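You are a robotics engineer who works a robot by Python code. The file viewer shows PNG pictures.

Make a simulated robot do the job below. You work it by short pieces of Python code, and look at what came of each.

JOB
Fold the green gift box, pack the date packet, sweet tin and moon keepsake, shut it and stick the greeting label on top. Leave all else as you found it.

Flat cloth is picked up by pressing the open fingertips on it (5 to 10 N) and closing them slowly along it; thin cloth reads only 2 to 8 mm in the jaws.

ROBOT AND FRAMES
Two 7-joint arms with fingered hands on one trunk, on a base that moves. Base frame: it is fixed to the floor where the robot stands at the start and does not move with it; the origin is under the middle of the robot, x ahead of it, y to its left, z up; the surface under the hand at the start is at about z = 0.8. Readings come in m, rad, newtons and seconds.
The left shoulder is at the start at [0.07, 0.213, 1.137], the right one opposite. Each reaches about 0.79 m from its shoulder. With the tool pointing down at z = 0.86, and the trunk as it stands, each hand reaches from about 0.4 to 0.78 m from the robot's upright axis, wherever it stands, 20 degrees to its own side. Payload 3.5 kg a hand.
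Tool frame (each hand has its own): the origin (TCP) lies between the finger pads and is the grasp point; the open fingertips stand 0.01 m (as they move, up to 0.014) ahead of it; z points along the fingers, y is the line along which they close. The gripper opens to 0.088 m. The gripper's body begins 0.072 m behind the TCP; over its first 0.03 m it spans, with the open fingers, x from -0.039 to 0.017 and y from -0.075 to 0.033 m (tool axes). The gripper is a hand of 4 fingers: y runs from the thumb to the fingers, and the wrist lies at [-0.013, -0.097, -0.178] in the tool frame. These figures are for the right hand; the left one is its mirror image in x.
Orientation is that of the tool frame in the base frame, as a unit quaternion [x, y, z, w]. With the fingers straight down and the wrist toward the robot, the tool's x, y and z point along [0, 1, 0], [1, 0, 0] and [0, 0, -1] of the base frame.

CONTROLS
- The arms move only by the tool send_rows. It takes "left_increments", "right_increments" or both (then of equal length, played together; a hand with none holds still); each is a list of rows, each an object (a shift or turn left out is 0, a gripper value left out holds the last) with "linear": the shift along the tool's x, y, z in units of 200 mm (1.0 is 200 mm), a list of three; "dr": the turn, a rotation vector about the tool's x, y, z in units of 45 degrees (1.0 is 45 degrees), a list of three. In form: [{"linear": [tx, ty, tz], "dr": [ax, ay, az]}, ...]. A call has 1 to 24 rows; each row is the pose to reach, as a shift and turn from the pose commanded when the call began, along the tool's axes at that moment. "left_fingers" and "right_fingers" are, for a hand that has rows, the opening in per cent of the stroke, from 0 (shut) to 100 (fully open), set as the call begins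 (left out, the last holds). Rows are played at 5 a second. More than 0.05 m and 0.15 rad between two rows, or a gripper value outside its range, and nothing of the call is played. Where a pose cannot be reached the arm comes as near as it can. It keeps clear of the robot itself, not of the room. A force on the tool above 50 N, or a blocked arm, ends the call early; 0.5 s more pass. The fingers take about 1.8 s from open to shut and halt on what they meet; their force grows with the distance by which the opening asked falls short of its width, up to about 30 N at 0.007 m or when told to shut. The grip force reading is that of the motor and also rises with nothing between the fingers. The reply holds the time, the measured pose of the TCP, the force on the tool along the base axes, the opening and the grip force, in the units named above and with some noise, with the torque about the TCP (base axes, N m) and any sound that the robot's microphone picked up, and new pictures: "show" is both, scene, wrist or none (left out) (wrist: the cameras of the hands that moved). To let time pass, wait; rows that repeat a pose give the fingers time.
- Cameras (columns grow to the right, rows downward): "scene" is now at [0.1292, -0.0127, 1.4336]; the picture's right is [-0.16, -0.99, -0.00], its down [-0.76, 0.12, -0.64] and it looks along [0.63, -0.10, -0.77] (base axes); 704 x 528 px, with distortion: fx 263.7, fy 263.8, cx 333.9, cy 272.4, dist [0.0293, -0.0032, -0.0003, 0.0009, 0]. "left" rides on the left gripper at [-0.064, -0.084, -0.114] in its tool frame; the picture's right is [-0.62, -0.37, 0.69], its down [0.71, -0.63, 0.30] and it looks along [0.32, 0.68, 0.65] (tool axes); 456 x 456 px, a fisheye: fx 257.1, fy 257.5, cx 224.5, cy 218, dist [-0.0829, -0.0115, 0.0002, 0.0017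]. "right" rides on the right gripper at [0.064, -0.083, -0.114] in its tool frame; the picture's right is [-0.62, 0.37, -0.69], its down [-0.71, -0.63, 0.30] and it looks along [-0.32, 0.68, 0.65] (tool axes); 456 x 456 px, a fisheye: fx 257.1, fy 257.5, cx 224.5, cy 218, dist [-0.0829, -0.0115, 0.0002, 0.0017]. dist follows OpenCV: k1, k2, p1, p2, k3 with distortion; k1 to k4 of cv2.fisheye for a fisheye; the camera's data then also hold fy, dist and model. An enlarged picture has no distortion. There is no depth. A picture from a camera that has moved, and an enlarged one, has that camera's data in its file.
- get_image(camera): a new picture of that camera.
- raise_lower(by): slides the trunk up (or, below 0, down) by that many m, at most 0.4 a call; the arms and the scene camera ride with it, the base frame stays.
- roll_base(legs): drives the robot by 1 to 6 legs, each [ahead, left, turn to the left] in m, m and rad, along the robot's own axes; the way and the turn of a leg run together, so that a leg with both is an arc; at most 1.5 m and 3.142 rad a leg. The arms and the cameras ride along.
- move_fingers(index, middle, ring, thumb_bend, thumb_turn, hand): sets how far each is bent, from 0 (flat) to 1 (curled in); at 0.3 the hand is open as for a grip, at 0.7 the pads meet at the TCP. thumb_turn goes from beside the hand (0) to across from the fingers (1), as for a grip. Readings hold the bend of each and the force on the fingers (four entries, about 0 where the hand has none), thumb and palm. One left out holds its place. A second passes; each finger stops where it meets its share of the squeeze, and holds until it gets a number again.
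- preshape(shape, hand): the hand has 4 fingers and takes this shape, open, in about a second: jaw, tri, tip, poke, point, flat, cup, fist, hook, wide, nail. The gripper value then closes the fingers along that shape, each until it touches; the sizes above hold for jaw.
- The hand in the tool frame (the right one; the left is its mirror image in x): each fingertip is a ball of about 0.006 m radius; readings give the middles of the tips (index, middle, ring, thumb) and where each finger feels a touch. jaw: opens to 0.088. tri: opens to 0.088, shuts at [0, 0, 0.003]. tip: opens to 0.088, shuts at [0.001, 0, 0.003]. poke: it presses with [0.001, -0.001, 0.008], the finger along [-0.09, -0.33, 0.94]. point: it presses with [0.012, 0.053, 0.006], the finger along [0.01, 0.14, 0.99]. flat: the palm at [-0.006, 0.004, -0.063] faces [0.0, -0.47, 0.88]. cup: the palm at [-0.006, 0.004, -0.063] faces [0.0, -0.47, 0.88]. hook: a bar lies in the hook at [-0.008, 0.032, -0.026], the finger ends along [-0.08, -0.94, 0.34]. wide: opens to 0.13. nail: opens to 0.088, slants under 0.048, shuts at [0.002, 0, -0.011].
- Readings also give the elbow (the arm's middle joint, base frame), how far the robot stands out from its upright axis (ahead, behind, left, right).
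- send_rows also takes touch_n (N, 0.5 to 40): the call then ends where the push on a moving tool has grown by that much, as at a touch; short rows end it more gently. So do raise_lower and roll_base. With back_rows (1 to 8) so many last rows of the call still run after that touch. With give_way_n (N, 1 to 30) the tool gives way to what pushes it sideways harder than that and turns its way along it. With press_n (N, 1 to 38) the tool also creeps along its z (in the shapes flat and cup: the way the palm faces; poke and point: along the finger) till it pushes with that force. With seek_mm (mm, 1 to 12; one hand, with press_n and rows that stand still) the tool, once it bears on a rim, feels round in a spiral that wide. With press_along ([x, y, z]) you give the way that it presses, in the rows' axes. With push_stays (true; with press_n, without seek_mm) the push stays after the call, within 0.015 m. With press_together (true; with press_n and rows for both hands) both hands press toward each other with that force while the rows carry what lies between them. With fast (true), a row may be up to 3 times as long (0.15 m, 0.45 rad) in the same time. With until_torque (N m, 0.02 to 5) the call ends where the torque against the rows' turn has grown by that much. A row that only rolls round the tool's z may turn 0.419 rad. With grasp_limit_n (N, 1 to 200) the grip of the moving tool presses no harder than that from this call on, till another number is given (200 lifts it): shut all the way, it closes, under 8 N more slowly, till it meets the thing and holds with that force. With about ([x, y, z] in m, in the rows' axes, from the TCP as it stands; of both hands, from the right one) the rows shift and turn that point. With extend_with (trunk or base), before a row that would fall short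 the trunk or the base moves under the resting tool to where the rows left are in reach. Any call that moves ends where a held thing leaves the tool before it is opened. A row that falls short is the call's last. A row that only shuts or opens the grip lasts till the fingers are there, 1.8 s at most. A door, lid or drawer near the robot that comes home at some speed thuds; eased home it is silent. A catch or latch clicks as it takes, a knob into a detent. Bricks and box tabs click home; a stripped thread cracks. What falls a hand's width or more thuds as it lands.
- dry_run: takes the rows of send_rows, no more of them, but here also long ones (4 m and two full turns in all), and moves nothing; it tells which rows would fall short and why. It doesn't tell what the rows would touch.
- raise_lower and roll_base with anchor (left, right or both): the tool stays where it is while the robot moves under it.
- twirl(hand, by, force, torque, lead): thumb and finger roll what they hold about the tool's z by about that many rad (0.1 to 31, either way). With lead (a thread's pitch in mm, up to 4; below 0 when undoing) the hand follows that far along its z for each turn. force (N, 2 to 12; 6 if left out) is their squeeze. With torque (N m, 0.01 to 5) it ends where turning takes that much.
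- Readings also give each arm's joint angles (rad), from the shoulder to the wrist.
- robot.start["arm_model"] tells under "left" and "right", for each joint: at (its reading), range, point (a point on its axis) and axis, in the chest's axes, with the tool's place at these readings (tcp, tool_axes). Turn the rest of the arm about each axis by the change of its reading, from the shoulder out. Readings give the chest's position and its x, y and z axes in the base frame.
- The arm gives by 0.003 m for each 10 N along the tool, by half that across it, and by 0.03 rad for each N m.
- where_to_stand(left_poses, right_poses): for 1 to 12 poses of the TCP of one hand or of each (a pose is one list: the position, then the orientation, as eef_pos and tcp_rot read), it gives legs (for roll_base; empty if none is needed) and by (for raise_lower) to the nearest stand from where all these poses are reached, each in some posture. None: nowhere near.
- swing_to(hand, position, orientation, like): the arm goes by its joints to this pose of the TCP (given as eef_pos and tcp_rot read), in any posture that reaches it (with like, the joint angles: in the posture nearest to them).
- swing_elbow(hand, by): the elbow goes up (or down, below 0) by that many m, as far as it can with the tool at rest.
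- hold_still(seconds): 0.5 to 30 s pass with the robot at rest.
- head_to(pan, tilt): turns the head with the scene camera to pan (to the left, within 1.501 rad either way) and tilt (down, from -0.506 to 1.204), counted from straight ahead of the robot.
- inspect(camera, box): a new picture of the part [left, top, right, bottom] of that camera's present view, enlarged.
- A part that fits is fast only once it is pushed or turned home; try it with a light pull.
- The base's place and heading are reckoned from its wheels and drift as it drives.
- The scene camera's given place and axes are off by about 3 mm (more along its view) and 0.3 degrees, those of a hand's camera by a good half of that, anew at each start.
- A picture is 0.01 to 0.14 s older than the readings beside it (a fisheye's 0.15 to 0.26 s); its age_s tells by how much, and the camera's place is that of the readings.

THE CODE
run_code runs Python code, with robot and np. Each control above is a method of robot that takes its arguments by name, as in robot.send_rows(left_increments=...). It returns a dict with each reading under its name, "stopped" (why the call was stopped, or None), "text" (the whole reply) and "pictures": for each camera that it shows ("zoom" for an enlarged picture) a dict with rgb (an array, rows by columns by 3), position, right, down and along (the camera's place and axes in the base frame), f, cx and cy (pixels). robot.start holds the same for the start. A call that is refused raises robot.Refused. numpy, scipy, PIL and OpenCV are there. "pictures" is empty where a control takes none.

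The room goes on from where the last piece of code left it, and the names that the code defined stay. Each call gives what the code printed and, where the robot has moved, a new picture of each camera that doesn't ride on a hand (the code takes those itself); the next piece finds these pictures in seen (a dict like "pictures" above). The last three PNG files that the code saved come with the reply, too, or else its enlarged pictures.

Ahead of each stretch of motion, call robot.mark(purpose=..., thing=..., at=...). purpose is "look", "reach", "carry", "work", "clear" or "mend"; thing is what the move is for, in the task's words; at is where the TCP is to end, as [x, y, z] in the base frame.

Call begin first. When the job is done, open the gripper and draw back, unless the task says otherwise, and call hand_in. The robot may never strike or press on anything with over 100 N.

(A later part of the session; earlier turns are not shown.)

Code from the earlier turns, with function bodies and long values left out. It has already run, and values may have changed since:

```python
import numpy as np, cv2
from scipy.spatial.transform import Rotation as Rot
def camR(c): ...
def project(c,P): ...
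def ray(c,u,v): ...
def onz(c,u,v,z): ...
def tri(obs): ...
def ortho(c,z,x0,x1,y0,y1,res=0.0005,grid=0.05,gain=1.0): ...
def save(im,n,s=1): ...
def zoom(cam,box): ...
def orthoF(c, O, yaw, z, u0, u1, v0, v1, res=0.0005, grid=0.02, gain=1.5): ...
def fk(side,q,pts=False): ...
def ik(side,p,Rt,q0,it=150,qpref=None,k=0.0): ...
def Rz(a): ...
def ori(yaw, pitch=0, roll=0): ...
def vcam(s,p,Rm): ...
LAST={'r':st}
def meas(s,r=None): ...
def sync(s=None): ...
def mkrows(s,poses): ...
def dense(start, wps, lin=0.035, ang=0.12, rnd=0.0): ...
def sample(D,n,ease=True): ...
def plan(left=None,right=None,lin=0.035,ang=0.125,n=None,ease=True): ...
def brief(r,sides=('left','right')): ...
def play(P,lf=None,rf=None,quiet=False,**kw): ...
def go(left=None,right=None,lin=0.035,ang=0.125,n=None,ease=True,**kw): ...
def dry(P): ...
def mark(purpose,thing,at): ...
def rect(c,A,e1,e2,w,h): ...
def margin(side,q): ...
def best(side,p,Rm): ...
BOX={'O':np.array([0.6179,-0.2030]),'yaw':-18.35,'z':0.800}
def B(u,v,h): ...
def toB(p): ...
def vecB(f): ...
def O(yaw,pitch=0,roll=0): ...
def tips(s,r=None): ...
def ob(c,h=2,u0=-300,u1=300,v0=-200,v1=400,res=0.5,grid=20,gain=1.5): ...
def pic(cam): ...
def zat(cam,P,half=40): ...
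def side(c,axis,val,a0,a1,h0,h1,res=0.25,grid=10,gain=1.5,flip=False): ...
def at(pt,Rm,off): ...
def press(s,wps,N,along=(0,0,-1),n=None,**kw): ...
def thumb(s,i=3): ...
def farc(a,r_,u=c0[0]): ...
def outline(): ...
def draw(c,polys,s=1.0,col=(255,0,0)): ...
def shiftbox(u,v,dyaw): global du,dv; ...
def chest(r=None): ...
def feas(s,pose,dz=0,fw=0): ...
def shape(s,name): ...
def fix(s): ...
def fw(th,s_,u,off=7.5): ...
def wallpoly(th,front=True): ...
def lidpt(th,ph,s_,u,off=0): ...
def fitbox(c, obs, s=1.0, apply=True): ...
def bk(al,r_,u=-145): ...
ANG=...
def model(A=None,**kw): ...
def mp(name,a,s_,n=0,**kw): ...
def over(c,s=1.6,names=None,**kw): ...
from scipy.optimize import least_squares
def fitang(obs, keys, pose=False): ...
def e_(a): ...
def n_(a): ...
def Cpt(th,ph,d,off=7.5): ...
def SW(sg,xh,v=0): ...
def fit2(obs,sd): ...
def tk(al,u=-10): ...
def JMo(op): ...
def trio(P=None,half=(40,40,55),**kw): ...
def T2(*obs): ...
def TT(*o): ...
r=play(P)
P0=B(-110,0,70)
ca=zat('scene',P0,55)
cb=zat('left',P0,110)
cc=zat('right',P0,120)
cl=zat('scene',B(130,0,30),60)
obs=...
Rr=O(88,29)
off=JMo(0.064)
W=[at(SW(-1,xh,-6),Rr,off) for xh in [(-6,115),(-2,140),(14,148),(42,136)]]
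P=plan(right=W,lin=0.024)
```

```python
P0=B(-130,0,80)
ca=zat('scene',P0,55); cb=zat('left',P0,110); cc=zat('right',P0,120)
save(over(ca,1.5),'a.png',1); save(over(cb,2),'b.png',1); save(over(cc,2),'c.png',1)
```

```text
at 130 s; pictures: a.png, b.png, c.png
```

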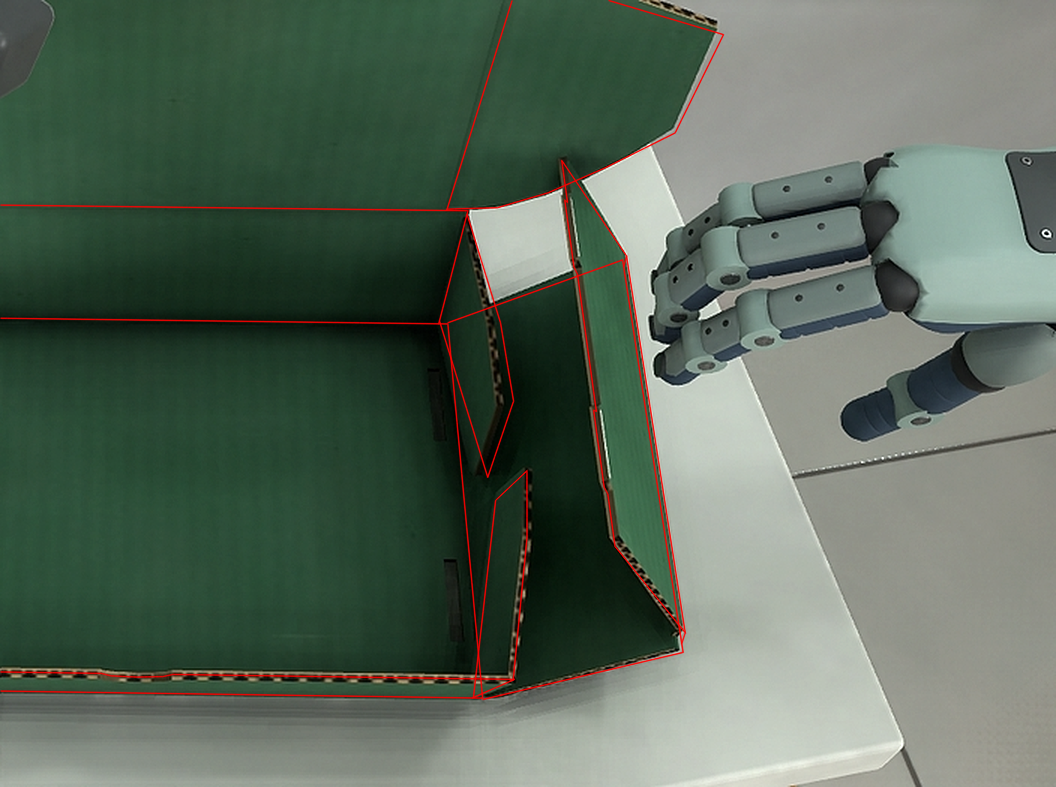

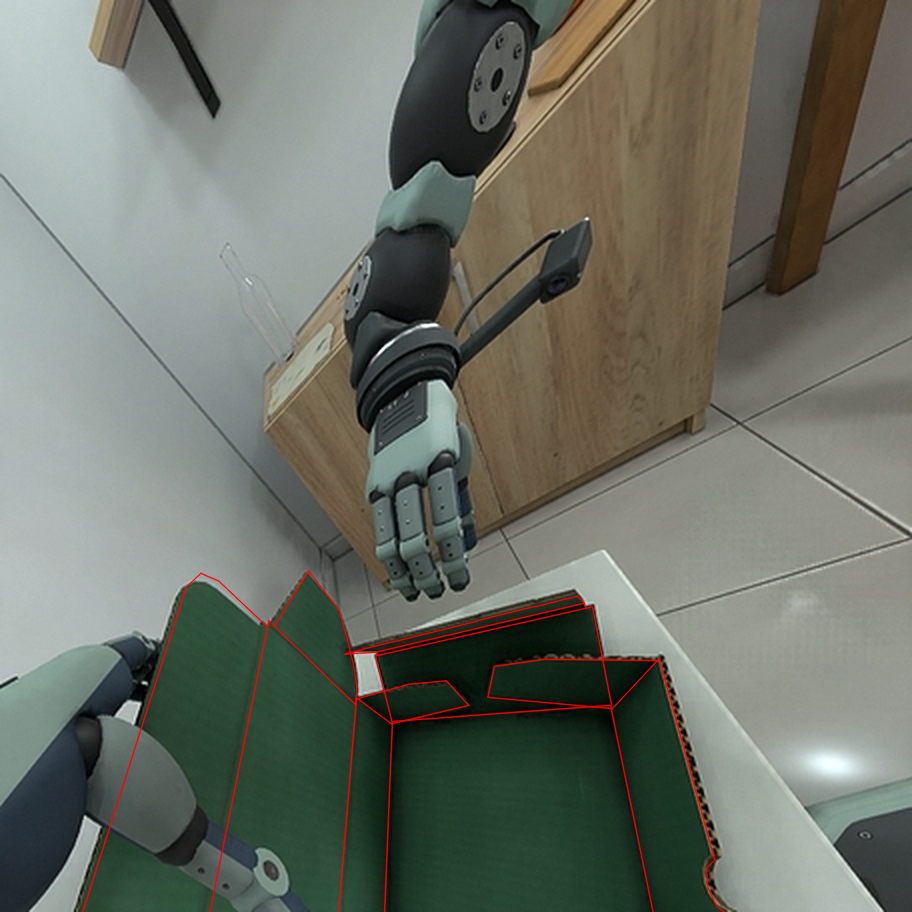

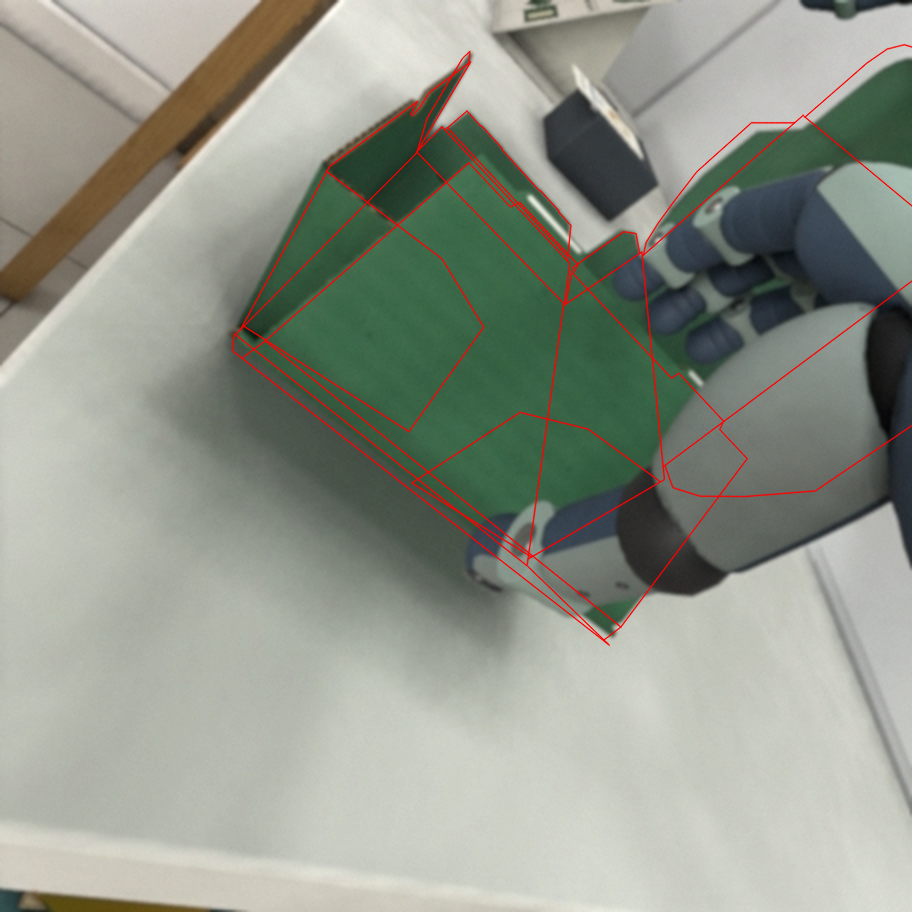

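```python
pL,RL=meas('left'); print('touch',toB(pL+RL@np.array([-0.0097,0.0555,-0.0309])))
ct=zat('scene',B(0,75,230),60); save(over(ct,1.5),'a.png',1)
for u in (-20,20,50):
    for yw in (0,-10):
        print(u,yw,feas('left',(B(u,77,255),O(yw,3))))
def JT(op): return np.array([-0.0003,-(op/2+0.0062),0.002])
for p_ in (55,45):
    print(p_,feas('right',at(SW(-1,(70,52),-10),O(89,p_),JT(0.088))),feas('right',at(SW(-1,(13,55),-10),O(89,p_),JT(0.088))))
print(feas('right',at(SW(-1,(8,32),-10),O(89,0),JT(0.01))))
```

```text
touch [-45.68114797  69.50543793 284.40005783]
-20 0 (0.39, [2.42, -0.01, 1.09, 1.72, 1.07, -0.08, 0.13], [191.0, -156.0, 551.0])
-20 -10 (0.48, [2.42, 0.07, 1.08, 1.77, 0.95, -0.05, -0.04], [215.0, -155.0, 551.0])
20 0 (0.47, [2.49, 0.08, 0.99, 1.84, 0.97, -0.08, 0.13], [219.0, -170.0, 565.0])
20 -10 (0.53, [2.44, 0.2, 1.04, 1.87, 0.93, -0.02, -0.08], [251.0, -161.0, 554.0])
50 0 (0.48, [2.49, 0.19, 0.99, 1.9, 0.99, -0.04, 0.08], [250.0, -169.0, 562.0])
50 -10 (0.51, [2.46, 0.29, 1.01, 1.93, 0.91, -0.01, -0.12], [278.0, -167.0, 553.0])
55 (0.91, [1.29, 1.13, 1.09, 1.61, -0.54, -1.08, -1.82], [-464.0, -213.0, 283.0]) (0.81, [1.32, 1.05, 1.07, 1.71, -0.48, -0.91, -1.88], [-451.0, -192.0, 282.0])
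45 (0.79, [1.5, 1.16, 0.98, 1.72, -0.22, -0.95, -1.99], [-469.0, -212.0, 311.0]) (0.74, [1.73, 0.9, 0.53, 1.77, -0.67, -0.73, -1.78], [-428.0, -155.0, 344.0])
(0.57, [1.84, 0.81, 0.9, 1.94, 0.47, -0.28, -1.95], [-406.0, -136.0, 379.0])
at 130 s; pictures: a.png
```

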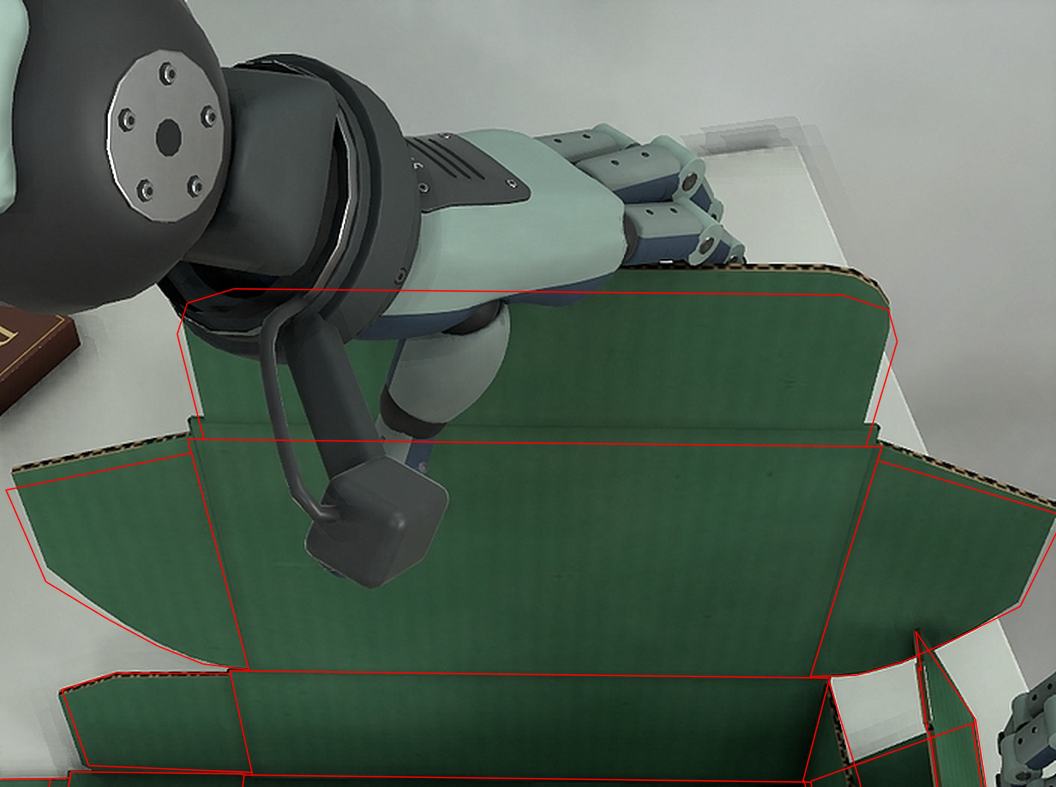

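```python
fix('left'); fix('right')
WL=[(B(0,70,257),O(-1,2))]
WR=[at(SW(-1,(71,53),-12),O(89,55),JT(0.088))]
P=plan(left=WL,right=WR,n=9)
for s in P: P[s]+= [P[s][-1]]*2
dry(P)
mark('reach','green gift box: lid and right wall',WL[-1][0])
r=play(P,lf=0,rf=100,grasp_limit_n=16); print(tips('left'),tips('right'))
P0=B(-130,0,80)
ca=zat('scene',B(-40,0,120),90); save(over(ca,1.5),'a.png',1); save(pic('left')['rgb'],'b.png',2); save(pic('right')['rgb'],'c.png',2)
```

```text
every row is in reach
left fingertips at the last pose, as now bent (base frame): [[0.68, -0.245, 1.073], [0.684, -0.231, 1.071], [0.69, -0.219, 1.075], [0.549, -0.191, 1.067]]
right fingertips at the last pose, as now bent (base frame): [[0.49, -0.319, 0.924], [0.503, -0.324, 0.924], [0.515, -0.331, 0.927], [0.479, -0.363, 0.862]]
t 132.3 stopped: None
  left p [ 0.6172 -0.2168  1.0567] err mm [ 1.7 -0.7 -0.3] deg 0.2 F [-1.0, -0.6, -0.3] open 0.0698 ff [0.0, 0.4, 0.0, 0.1, 0.0, 0.1] q [2.72, -0.13, 0.73, 1.86, 0.58, -0.22, 0.31]
  right p [ 0.4865 -0.3437  0.8955] err mm [ 2.1 -1.   0.2] deg 0.1 F [0.0, -0.6, 0.0] open 0.0881 ff [0.0, 0.0, 0.0, 0.0, 0.1, 0.0] q [1.38, 1.11, 0.94, 1.61, -0.67, -1.06, -1.75]
  * left_mean force [0.03, 0.06, 0.14]
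  * left_touch [None, [0.0089, 0.0277, 0.0033], None, None]
  * right_mean force [-0.14, 0.12, 0.24]
  * left joints allow a turn about the tool's z of [2.967, -0.349]
  * right joints allow a turn about the tool's z of [5.934, -1.92]
[[-5.800e+00  1.220e+02  2.575e+02]
 [ 8.800e+00  1.048e+02  2.554e+02]
 [ 2.200e+01  1.076e+02  2.587e+02]
 [ 1.000e-01  3.350e+01  2.524e+02]] [[-133.2  -13.8  135.2]
 [-132.1   -0.5  134.6]
 [-135.5   13.7  136.4]
 [-191.3   -9.6   53.7]]
at 134 s; pictures: scene, a.png, b.png, c.png
```

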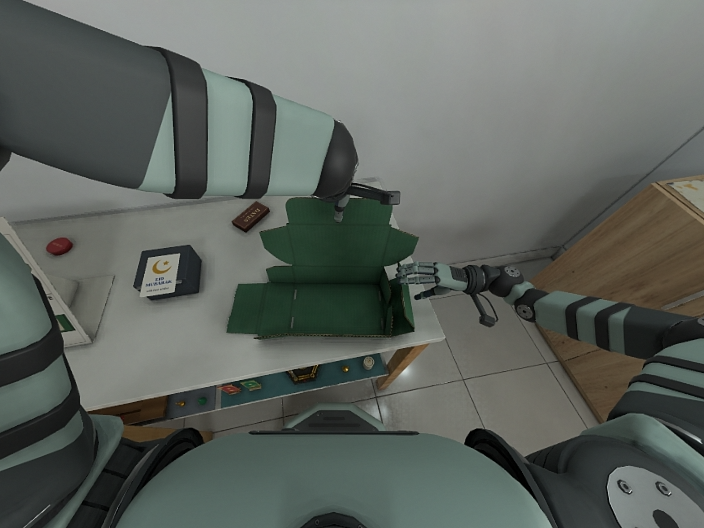

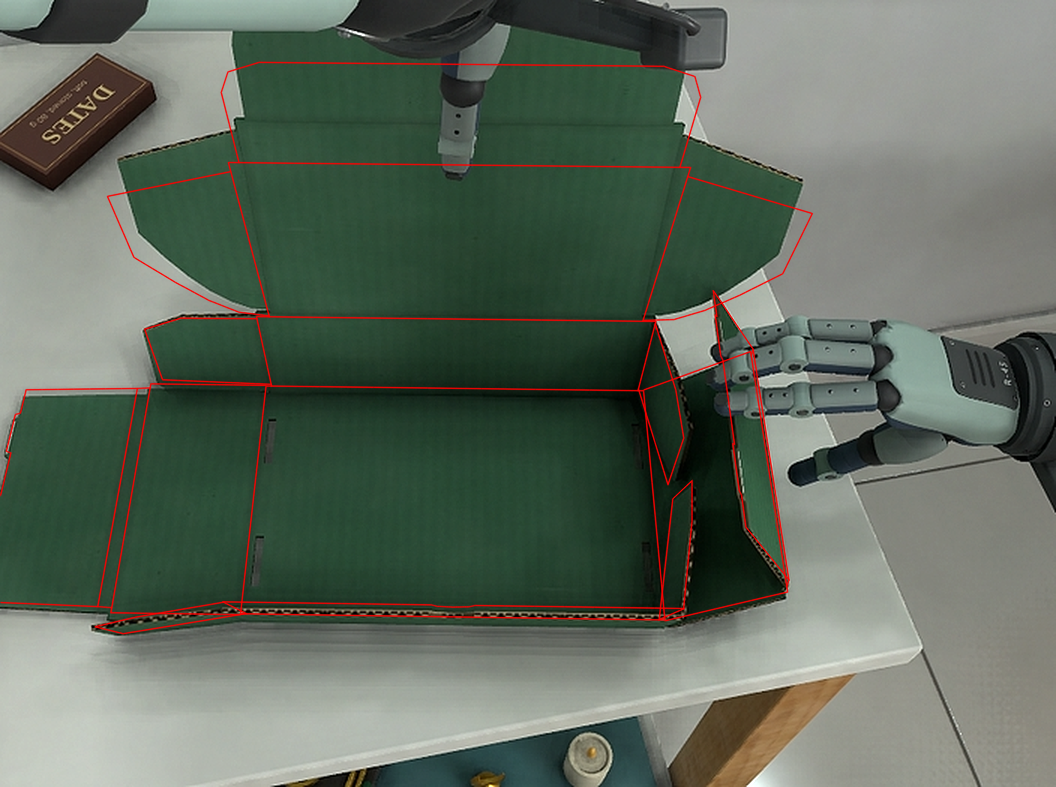

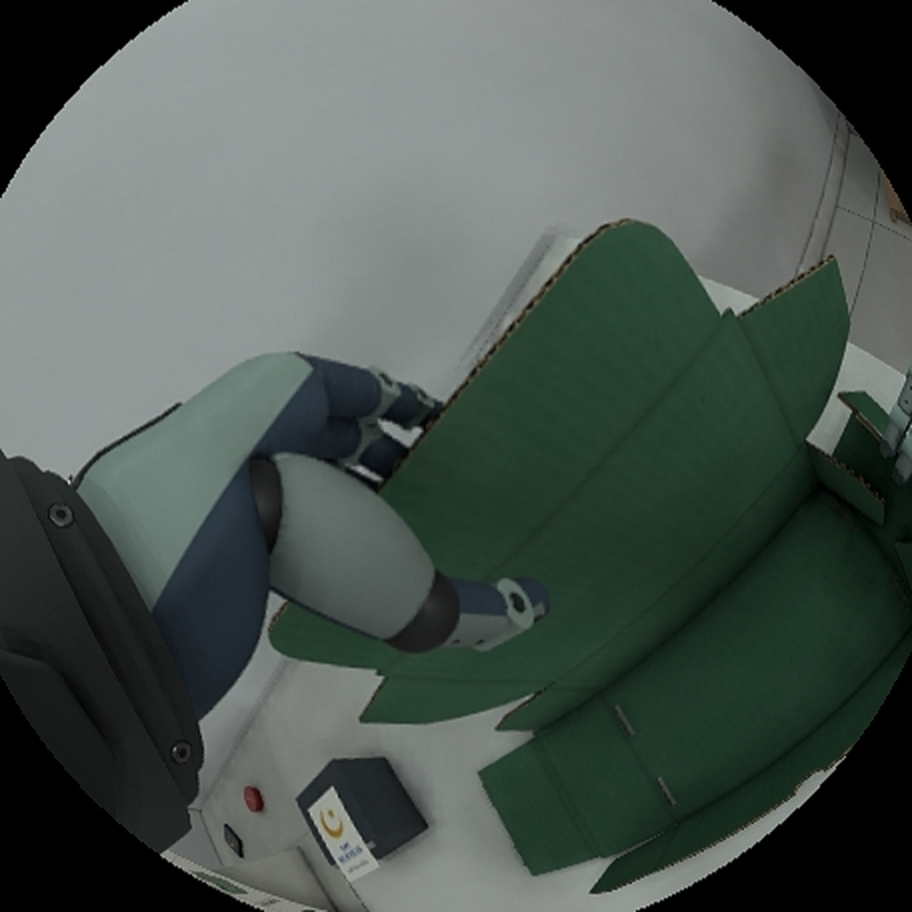

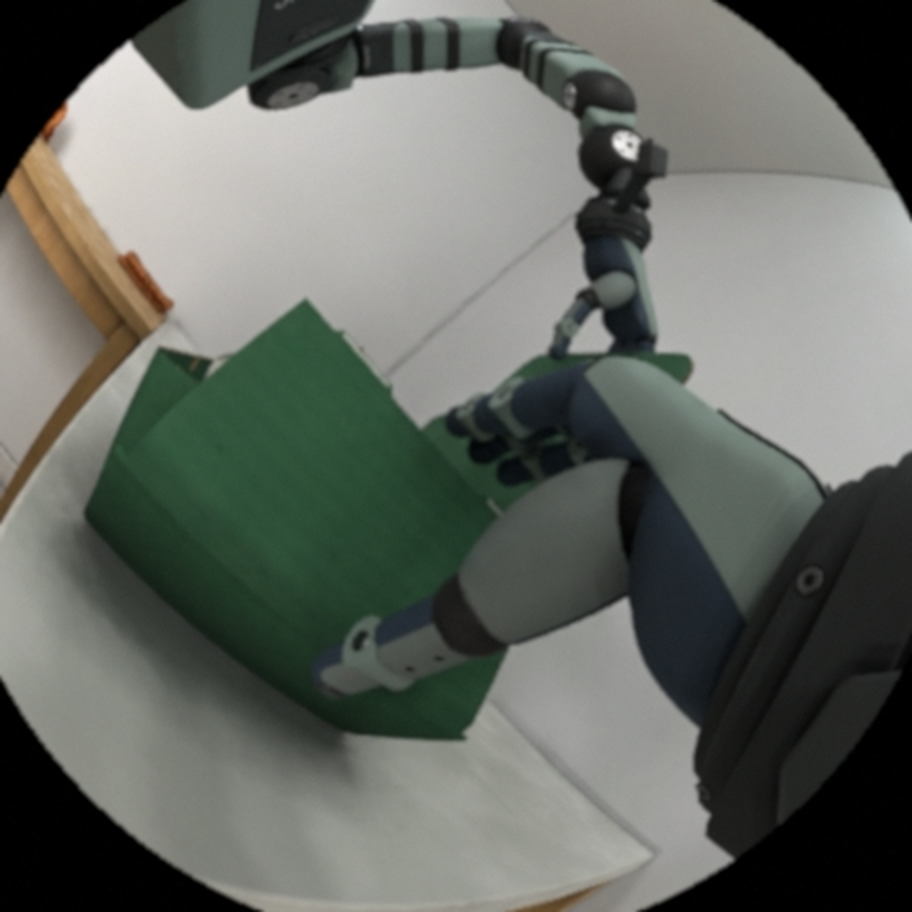

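```python
def rd(t=0.5):
    r=robot.hold_still(seconds=t); LAST['r']=r; return r
r=rd(); brief(r); print(tips('left'))
ck=zoom('left',[80,370,170,456]); save(ck['rgb'],'b.png',2)
ca=zat('scene',B(-40,0,120),90); save(over(ca,1.5),'a.png',1)
```

```text
t 135.4 stopped: None
  left p [ 0.6172 -0.2167  1.0564] err mm [ 1.7 -0.6 -0.6] deg 0.2 F [0.3, 0.1, -0.2] open 0.0256 ff [0.0, 4.4, 0.0, 0.0, 4.2, 0.0] q [2.72, -0.13, 0.73, 1.86, 0.58, -0.22, 0.31]
  right p [ 0.4866 -0.3438  0.8955] err mm [ 2.2 -1.1  0.2] deg 0.1 F [-0.3, 0.3, -0.4] open 0.0881 ff [0.0, 0.0, 0.1, 0.1, 0.1, 0.1] q [1.38, 1.11, 0.94, 1.61, -0.67, -1.06, -1.75]
  * left_mean force [-0.02, 0.0, 0.29]
  * left_touch [None, [0.0094, 0.0056, 0.0027], None, [-0.0008, 0.0021, 0.0005]]
  * right_mean force [0.54, 0.0, 0.22]
[[ -5.9 115.4 254.3]
 [  8.7  81.5 253.4]
 [ 22.4  94.1 256.8]
 [  0.   69.2 256.3]]
at 136 s; pictures: scene, b.png, a.png
```

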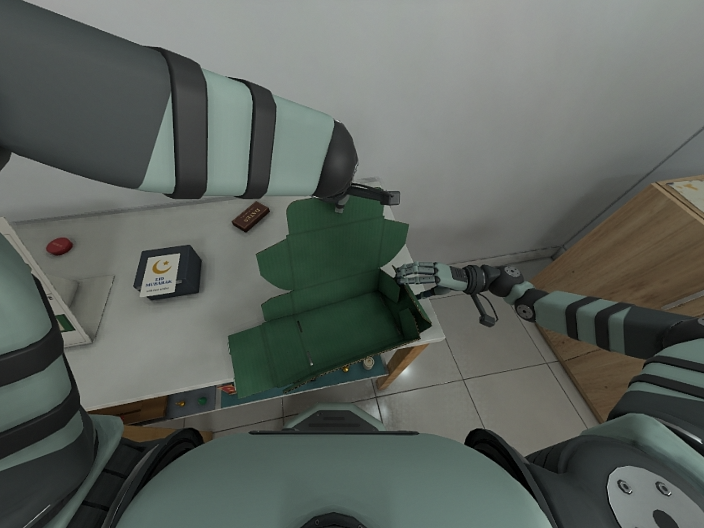

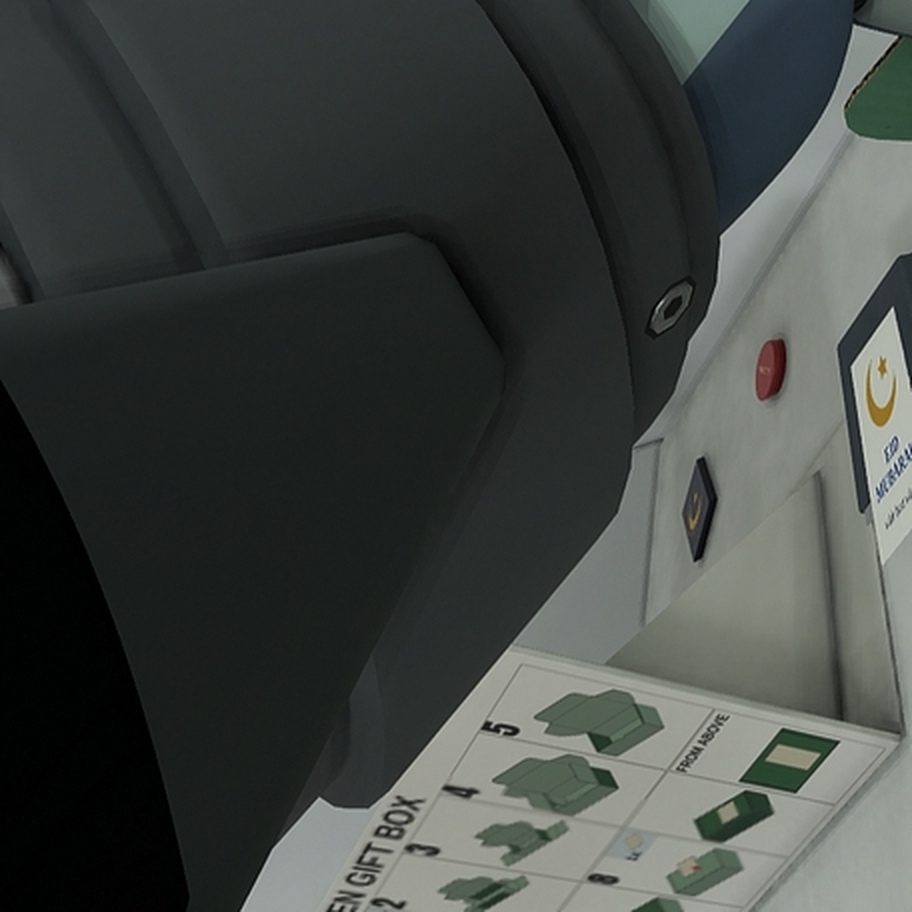

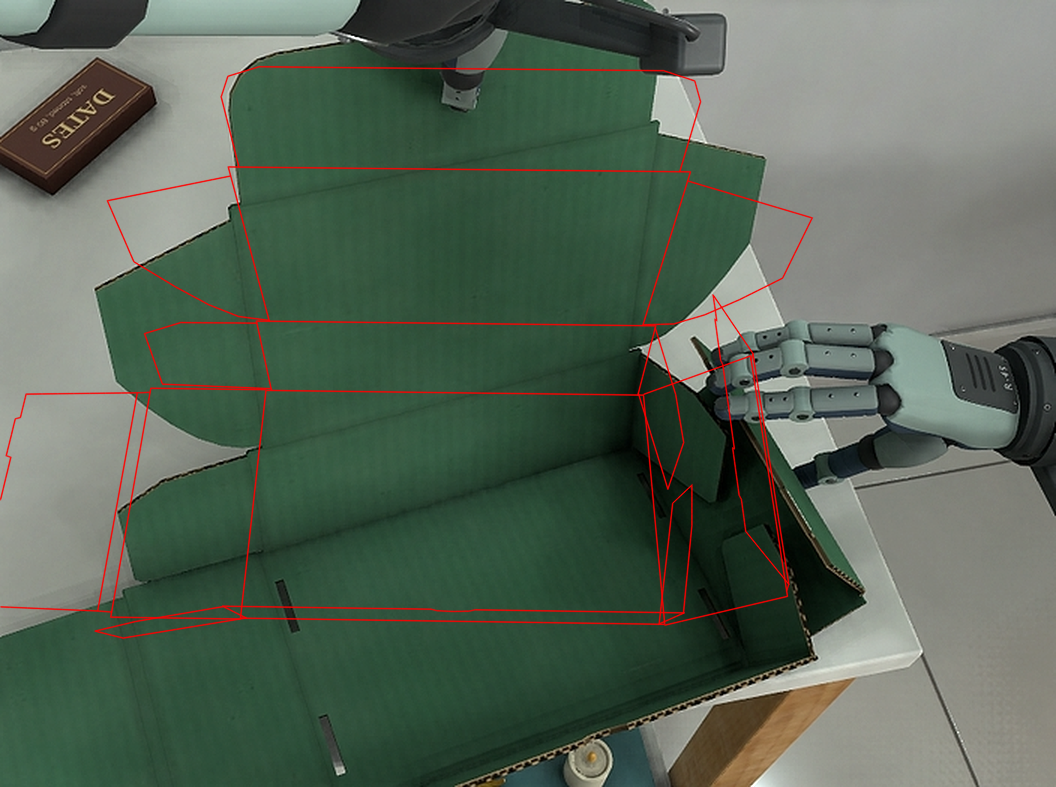

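```python
KEEP=onz(ck,700/2,510/2,0.812) if False else None
print('keepsake',onz(ck,(700+.5)/2-.5,(510+.5)/2-.5,0.812),'tin',onz(ck,(768+.5)/2-.5,(370+.5)/2-.5,0.82))
obs=[(ca,1.5,287,606,'base',112,39),(ca,1.5,332,745,'base',112,-39),(ca,1.5,652,495,'base',-112,39),(ca,1.5,716,613,'base',-112,-39),
     (ca,1.5,826,567,'innerR',-70,70),(ca,1.5,863,589,'innerR',-72,0),(ca,1.5,864,602,'sideR',-75.5,73),(ca,1.5,694,338,'innerR',70,70),
     (ca,1.5,813,657,'front',-115.5,73),(ca,1.5,639,349,'back',-115.5,73),(ca,1.5,248,451,'back',115.5,73),(ca,1.5,658,122,'lid',-108,145),(ca,1.5,230,206,'lid',108,145)]
fitang(obs,['sideR','stripR','innerR','front','back','lid'],pose=True)
print(tips('right'),tips('left'))
ca=zat('scene',B(0,0,80),100); save(over(ca,1.5),'a.png',1)
```

```text
keepsake [0.96164196 0.71791437 0.812     ] tin [0.95996879 0.49327035 0.82      ]
{'sideR': 53.0, 'stripR': 34.9, 'innerR': 38.2, 'front': 74.8, 'back': 68.6, 'lid': 4.4} pose [-32.07 -65.48  18.28] res mm [7.2, -4.0, 1.2, -7.3, 7.4, -1.5, 2.0, -0.8, -2.1, 1.9, 1.6, 3.4, -0.1, 2.9, 1.3, -3.4, -5.2, 2.0, 3.9, -2.4, 2.8, -0.2, -9.2, 1.2, -10.4, 9.8]
{'O': array([ 0.47702697, -0.20151949]), 'yaw': np.float64(-1.039734653414552), 'z': 0.8}
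[[-112.4   17.5  135.2]
 [-115.4   30.4  134.6]
 [-123.1   42.9  136.4]
 [-168.8    3.2   53.7]] [[-31.9 180.  254.3]
 [ -7.4 152.4 253.4]
 [  1.6 168.6 256.8]
 [-11.8 138.  256.3]]
at 136 s; pictures: a.png
```

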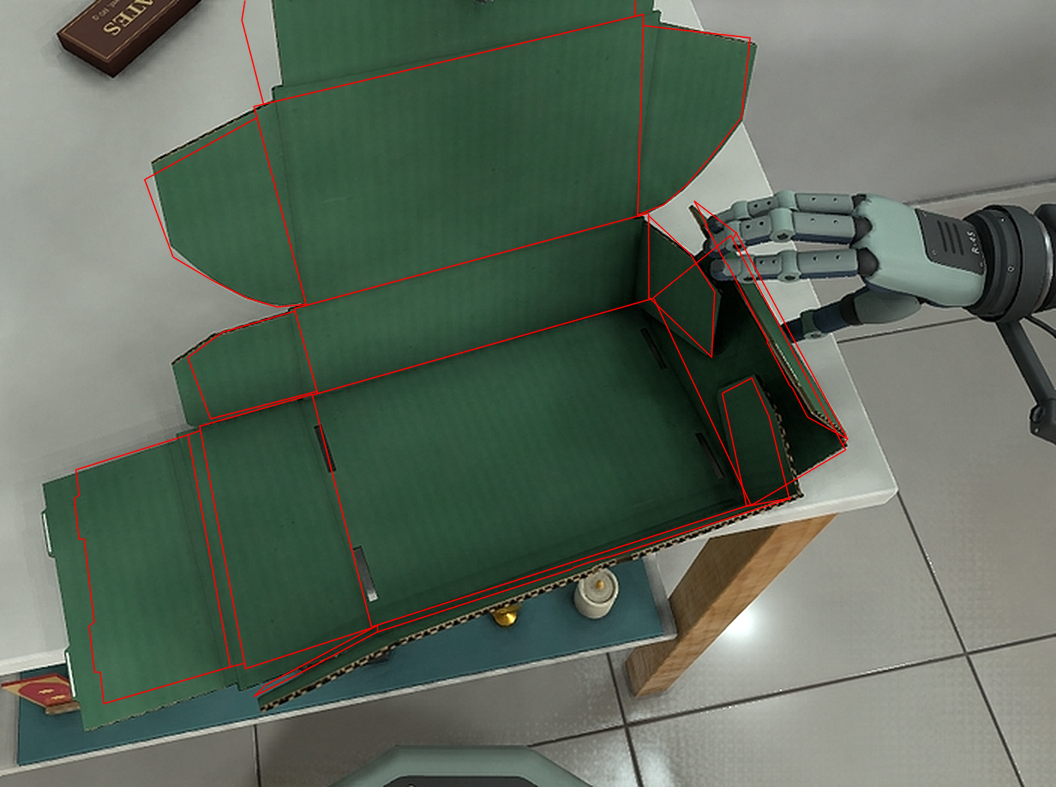

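```python
def fit6(obs,keys,apply=False):
    def res(x):
        A=dict(ANG); A.update(dict(zip(keys,x[6:]))); F=model(A)[0]; out=[]
        Rm=Rot.from_euler('xyz',x[3:6],degrees=True).as_matrix()
        for c,s,px,py,nm,a,s_ in obs:
            f=F[nm]; p=Rm@(f[0]+f[1]*a+f[2]*s_)+x[:3]
            Pw=B(*p); d=np.linalg.norm(Pw-c['position'])
            out+=list((project(c,Pw)-(np.array([px+.5,py+.5])/s-.5))/c['f']*d*1000)
        return out
    o=least_squares(res,[0]*6+[ANG[k] for k in keys]); x=o.x
    Rm=Rot.from_euler('xyz',x[3:6],degrees=True).as_matrix()
    print('shift',x[:3].round(1),'rot',x[3:6].round(1),dict(zip(keys,x[6:].round(1))),'res',np.round(o.fun,1).tolist())
    print('corners',[ (Rm@np.array([a,b,1.5])+x[:3]).round().tolist() for a,b in ((119,75),(119,-75),(-119,-75),(-119,75))])
    return x
obs=[(ca,1.5,324,448,'base',112,39),(ca,1.5,365,573,'base',112,-39),(ca,1.5,653,348,'base',-112,39),(ca,1.5,711,455,'base',-112,-39),
     (ca,1.5,812,413,'innerR',-70,70),(ca,1.5,846,436,'innerR',-72,0),(ca,1.5,846,448,'sideR',-75.5,73),(ca,1.5,691,207,'innerR',70,70),
     (ca,1.5,800,495,'front',-115.5,73),(ca,1.5,641,217,'back',-115.5,73),(ca,1.5,291,309,'back',115.5,73),(ca,1.5,659,11,'lid',-108,145),(ca,1.5,272,87,'lid',108,145),
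     (ca,1.5,43,483,'innerL',70,70),(ca,1.5,85,731,'innerL',-70,70),(ca,1.5,238,689,'sideL',-75.5,73),(ca,1.5,176,434,'sideL',75.5,73)]
x=fit6(obs,['sideR','stripR','innerR','front','back','lid'])
save(pic('left')['rgb'],'b.png',2); save(pic('right')['rgb'],'c.png',2)
print(LAST['r']['text'][:600])
```

```text
shift [ 5.9 -6.3 12.8] rot [-0.2 -6.5 -3.2] {'sideR': np.float64(51.4), 'stripR': np.float64(51.4), 'innerR': np.float64(27.2), 'front': np.float64(74.1), 'back': np.float64(70.4), 'lid': np.float64(2.3)} res [0.6, 0.5, -0.3, -0.4, -0.2, 1.3, -1.8, 0.4, 1.2, 1.2, 0.1, 0.1, 0.3, -1.1, -1.1, -0.8, 0.5, -0.2, 1.1, -0.2, -1.3, -0.2, -0.4, 0.2, -0.2, 0.4, -0.1, -1.2, -0.5, 0.9, 1.0, -0.3, 1.1, -0.4]
corners [[128.0, 62.0, 28.0], [120.0, -88.0, 28.0], [-116.0, -75.0, 1.0], [-108.0, 75.0, 1.0]]
t: 135.4
left_eef_pos: [0.6172, -0.2167, 1.0564]
left_tcp_rot: [0.821, 0.571, 0.01, 0.016]
left_force: [0.3, 0.1, -0.2]
left_mean force: [-0.02, 0.0, 0.29]
left_ft_torque: [-0.01, 0.03, 0.01]
left_opening: 0.0256
left_gripper_force: 16.7
left_shape: wide
left_bend: [0.35, 0.68, 0.56, 0.75, 1.0]
left_finger forces: [0.0, 4.4, 0.0, 0.0, 4.2, 0.0]
left_fingertips: [[-0.0051, 0.0436, 0.0038], [0.0089, 0.0094, 0.0033], [0.0228, 0.0219, 0.0004], [0.0, -0.0026, 0.0]]
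left_touch: [-, [0.0094, 0.0056, 0.0027], -, [-0.0008, 0.0021, 0.0005]]
left_joint angles: [2.723, -0.131, 0.728, 1.861, 0.578, -0.222,
at 136 s; pictures: b.png, c.png
```

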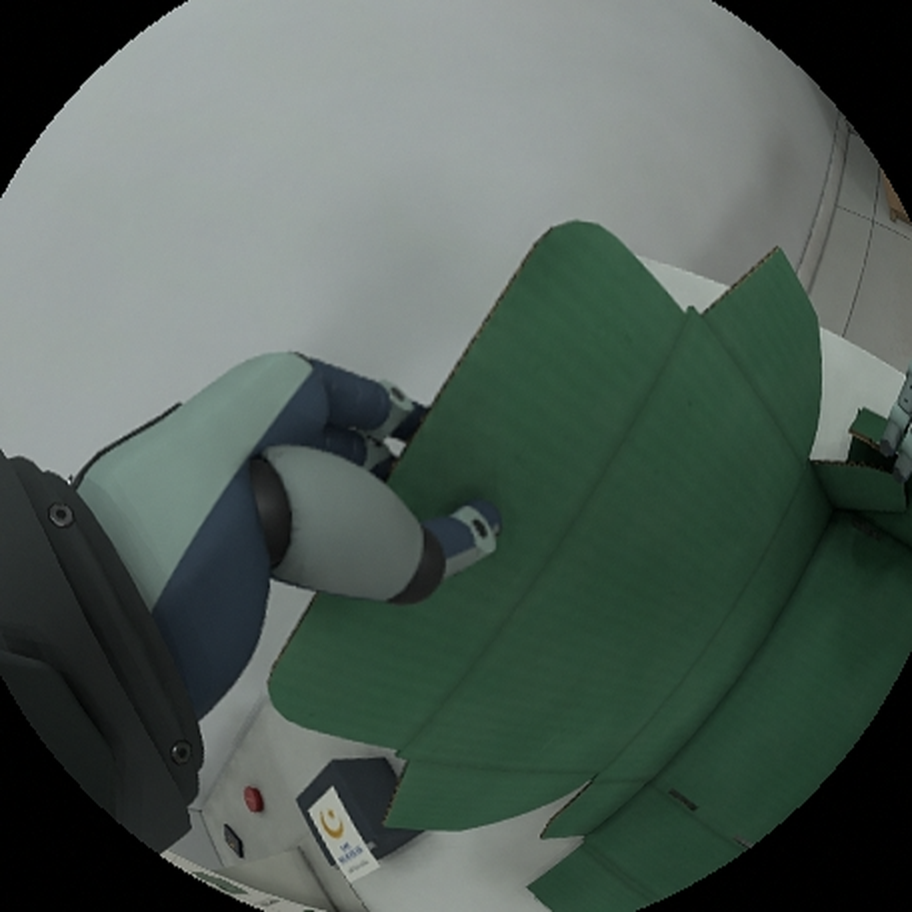

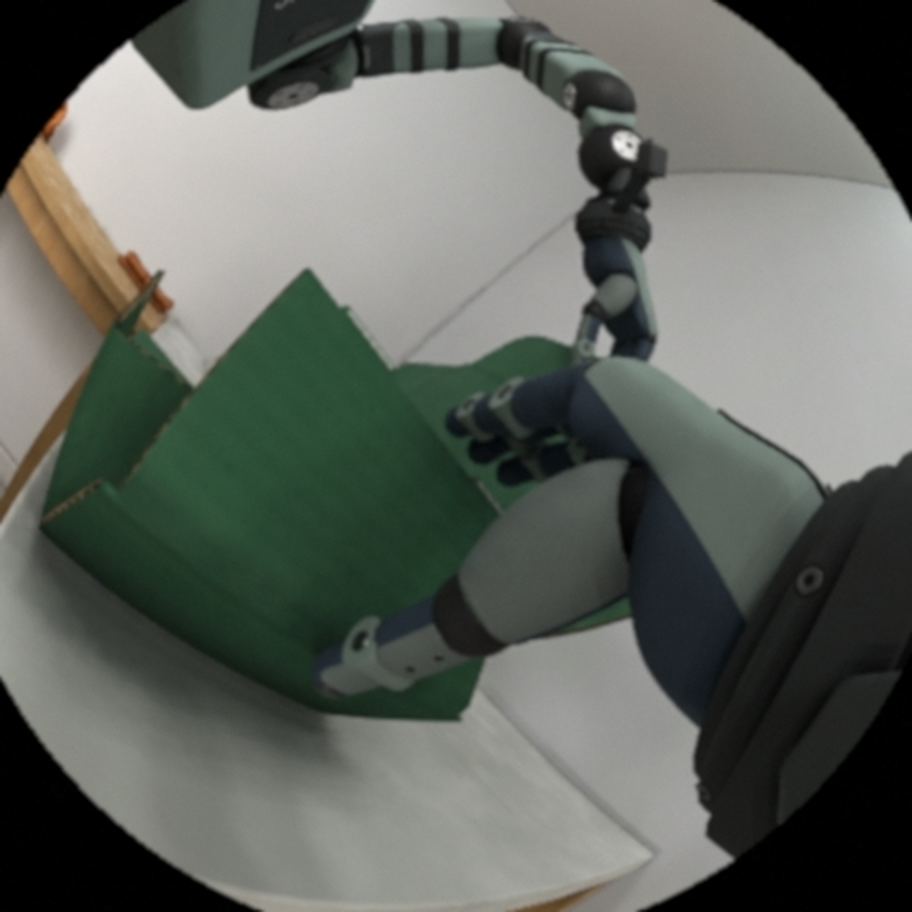

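```python
mark('mend','green gift box: grip on the lid',meas('left')[0])
r=robot.move_fingers(index=0.78,middle=0.78,ring=0.78,hand='left'); LAST['r']=r
print({k:r[k] for k in ['t','left_bend','left_finger forces','left_fingertips','left_force','left_gripper_force']})
ca=zat('scene',B(0,30,90),100); save(over(ca,1.5),'a.png',1); save(pic('left')['rgb'],'b.png',2)
```

```text
{'t': 137.1, 'left_bend': [0.64, 0.7, 0.73, 0.73, 1.0], 'left_finger forces': [3.8, 6.1, 4.5, 0.0, 14.0, 0.0], 'left_fingertips': [[-0.007, 0.0132, 0.0041], [0.0068, 0.0071, 0.0027], [0.0229, 0.0032, -0.0068], [-0.0022, 0.0002, 0.0001]], 'left_force': [-0.2, 1.1, 0.6], 'left_gripper_force': 14.9}
at 137 s; pictures: scene, a.png, b.png
```

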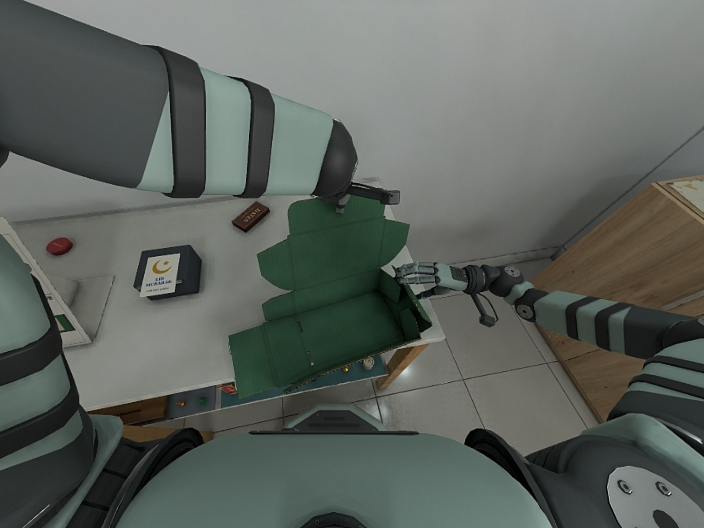

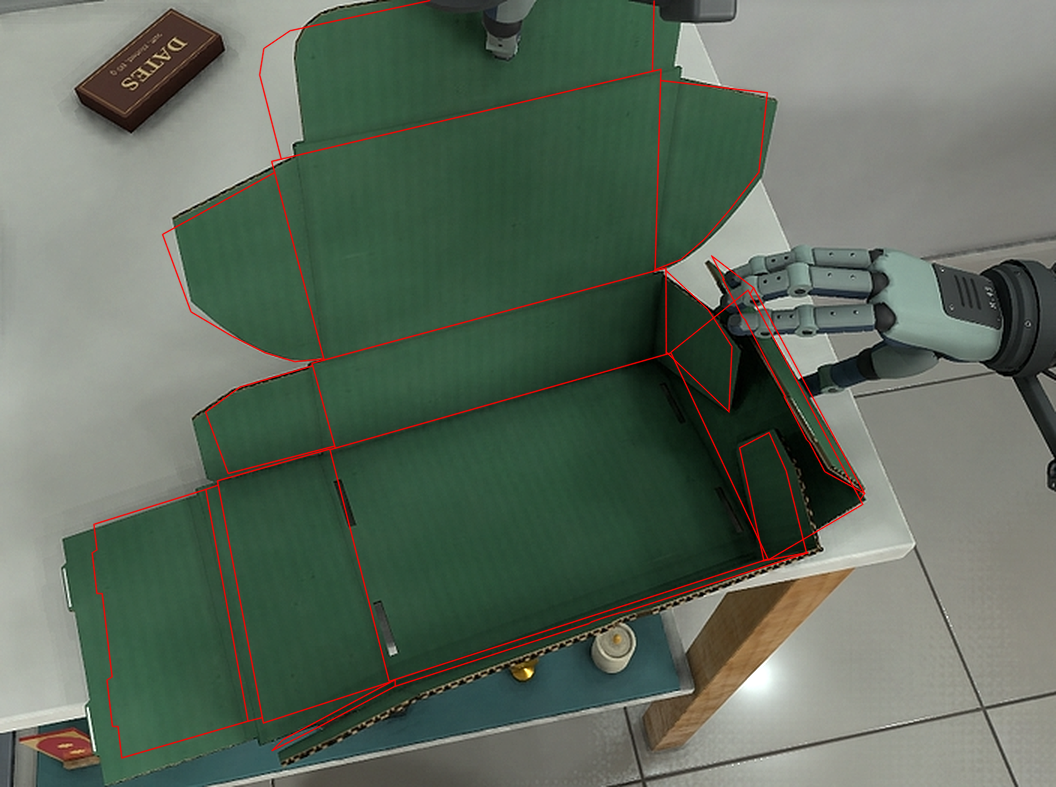

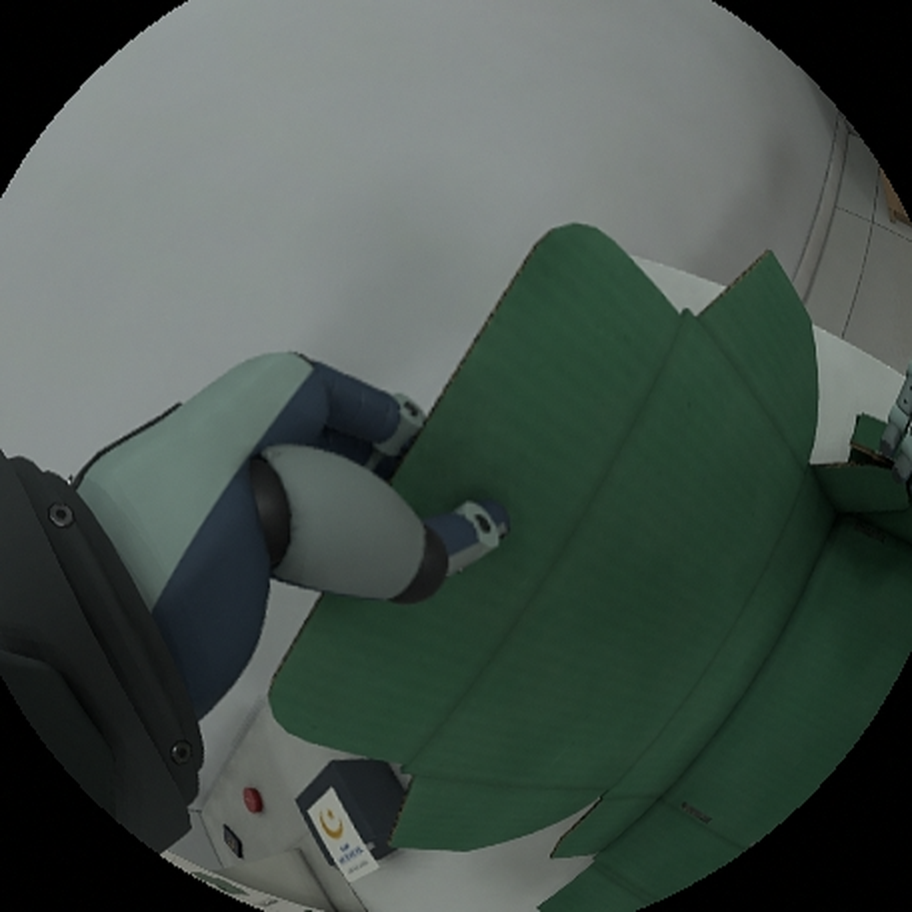

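```python
obs=[(ca,1.5,343,503,'base',112,39),(ca,1.5,385,628,'base',112,-39),(ca,1.5,673,402,'base',-112,39),(ca,1.5,730,510,'base',-112,-39),
     (ca,1.5,831,468,'innerR',-70,70),(ca,1.5,865,491,'innerR',-72,0),(ca,1.5,865,503,'sideR',-75.5,73),(ca,1.5,709,262,'innerR',70,70),
     (ca,1.5,820,549,'front',-115.5,73),(ca,1.5,661,271,'back',-115.5,73),(ca,1.5,311,363,'back',115.5,73),(ca,1.5,680,67,'lid',-108,145),(ca,1.5,294,143,'lid',108,145),
     (ca,1.5,63,539,'innerL',70,70),(ca,1.5,105,785,'innerL',-70,70),(ca,1.5,258,743,'sideL',-75.5,73),(ca,1.5,196,489,'sideL',75.5,73)]
keys=['sideR','stripR','innerR','front','back','lid']
x=fit6(obs,keys)
def frameW(name,box,ang,x6=None):
    A=dict(ANG); A.update(ang); f=model(A)[0][name]
    Rm=np.eye(3) if x6 is None else Rot.from_euler('xyz',x6[3:6],degrees=True).as_matrix(); t=np.zeros(3) if x6 is None else x6[:3]
    y=np.radians(box['yaw']); M=np.array([[-np.sin(y),np.cos(y),0],[np.cos(y),np.sin(y),0],[0,0,1.]])  # columns u,v,h
    o=np.array([box['O'][0],box['O'][1],box['z']])+M@(Rm@f[0]+t)/1000
    a=M@Rm@f[1]; s_=M@Rm@f[2]; return o,np.column_stack([a,s_,np.cross(a,s_)])
print(frameW('base',BOX,{})[0],B(0,0,1.5),frameW('base',BOX,{})[1][:,0],B(1000,0,0)-B(0,0,0))
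o0,F0=frameW('lid',BOX,dict(zip(keys,x[6:])),x)
pL,RL=meas('left'); gp=F0.T@(pL-o0); gR=F0.T@RL; print('grip in lid frame',gp*1000, Rot.from_matrix(gR).as_euler('xyz',degrees=True))
NB={'O':np.array([0.535,-0.188]),'yaw':-17.0,'z':0.8}
def hp(box,back,lid,dz=0):
    o,F=frameW('lid',box,{'back':back,'lid':lid}); return (o+F@gp+np.array([0,0,dz]),F@gR)
for bk,ld in ((70,2),(80,3),(88,3)):
    p=hp(NB,bk,ld); print(bk,p[0].round(3),feas('left',p))
print(pL)
```

```text
shift [ 4.7 -7.  13.2] rot [-0.1 -6.6 -3.2] {'sideR': np.float64(52.3), 'stripR': np.float64(51.3), 'innerR': np.float64(26.7), 'front': np.float64(74.4), 'back': np.float64(70.0), 'lid': np.float64(3.4)} res [1.1, 0.3, -0.3, -0.5, -0.5, 1.9, -1.4, 0.2, 1.0, 1.2, 0.1, -0.0, 0.4, -1.3, -0.9, -0.9, 0.4, -0.2, 0.7, 0.1, -1.4, -0.0, -0.2, 0.1, -0.6, 0.4, -0.2, -2.1, -0.3, 1.3, 1.1, 0.1, 1.1, -0.6]
corners [[127.0, 61.0, 28.0], [118.0, -88.0, 28.0], [-118.0, -75.0, 1.0], [-109.0, 74.0, 1.0]]
[ 0.47702697 -0.20151949  0.8015    ] [ 0.47702697 -0.20151949  0.8015    ] [0.0181458  0.99983535 0.        ] [0.0181458  0.99983535 0.        ]
grip in lid frame [  2.36352211 180.80638131  -6.47721443] [ 69.93692121 -23.69314224   0.43348682]
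70 [ 0.679 -0.23   1.044] (0.69, [2.23, 0.29, 1.09, 1.62, 0.78, -0.06, -0.46], [314.0, 42.0, 503.0])
80 [ 0.634 -0.216  1.054] (0.55, [2.28, 0.37, 1.17, 1.97, 0.86, 0.26, -0.31], [340.0, 34.0, 514.0])
88 [ 0.601 -0.206  1.055] (0.33, [2.31, 0.36, 1.22, 2.19, 0.99, 0.48, -0.14], [338.0, 29.0, 522.0])
[ 0.617  -0.2169  1.0567]
at 137 s; pictures: none, as the robot has not moved
```

```python
fix('left')
W=[hp(NB,70,3.4,-0.001)]
P=plan(left=W,lin=0.02,ang=0.07); print(len(P['left'])); dry(P)
mark('mend','green gift box',W[-1][0])
r=play(P)
BOX['O']=NB['O'].copy(); BOX['yaw']=NB['yaw']; ANG.update(back=70,lid=3.4,sideR=45,stripR=50,innerR=28)
ca=zat('scene',B(0,30,90),100); save(over(ca,1.5),'a.png',1)
```

```text
7
every row is in reach
left fingertips at the last pose, as now bent (base frame): [[0.679, -0.24, 1.043], [0.683, -0.226, 1.043], [0.688, -0.211, 1.051], [0.672, -0.229, 1.045]]
t 139.2 stopped: None
  left p [ 0.6747 -0.2264  1.0446] err mm [-0.1  1.9  0.4] deg 0.2 F [-0.3, 1.4, -0.6] open 0.0 ff [6.8, 4.4, 3.0, 0.1, 14.3, 0.0] q [2.53, 0.06, 0.58, 1.74, 0.25, -0.14, -0.14]
  * left_touch [[-0.0072, 0.0094, 0.003], [0.0049, -0.0001, 0.0008], [0.0185, -0.0038, -0.0092], [-0.0025, 0.0023, 0.001]]
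  * left joints allow a turn about the tool's z of [1.745, -0.873]
at 139 s; pictures: scene, a.png
```

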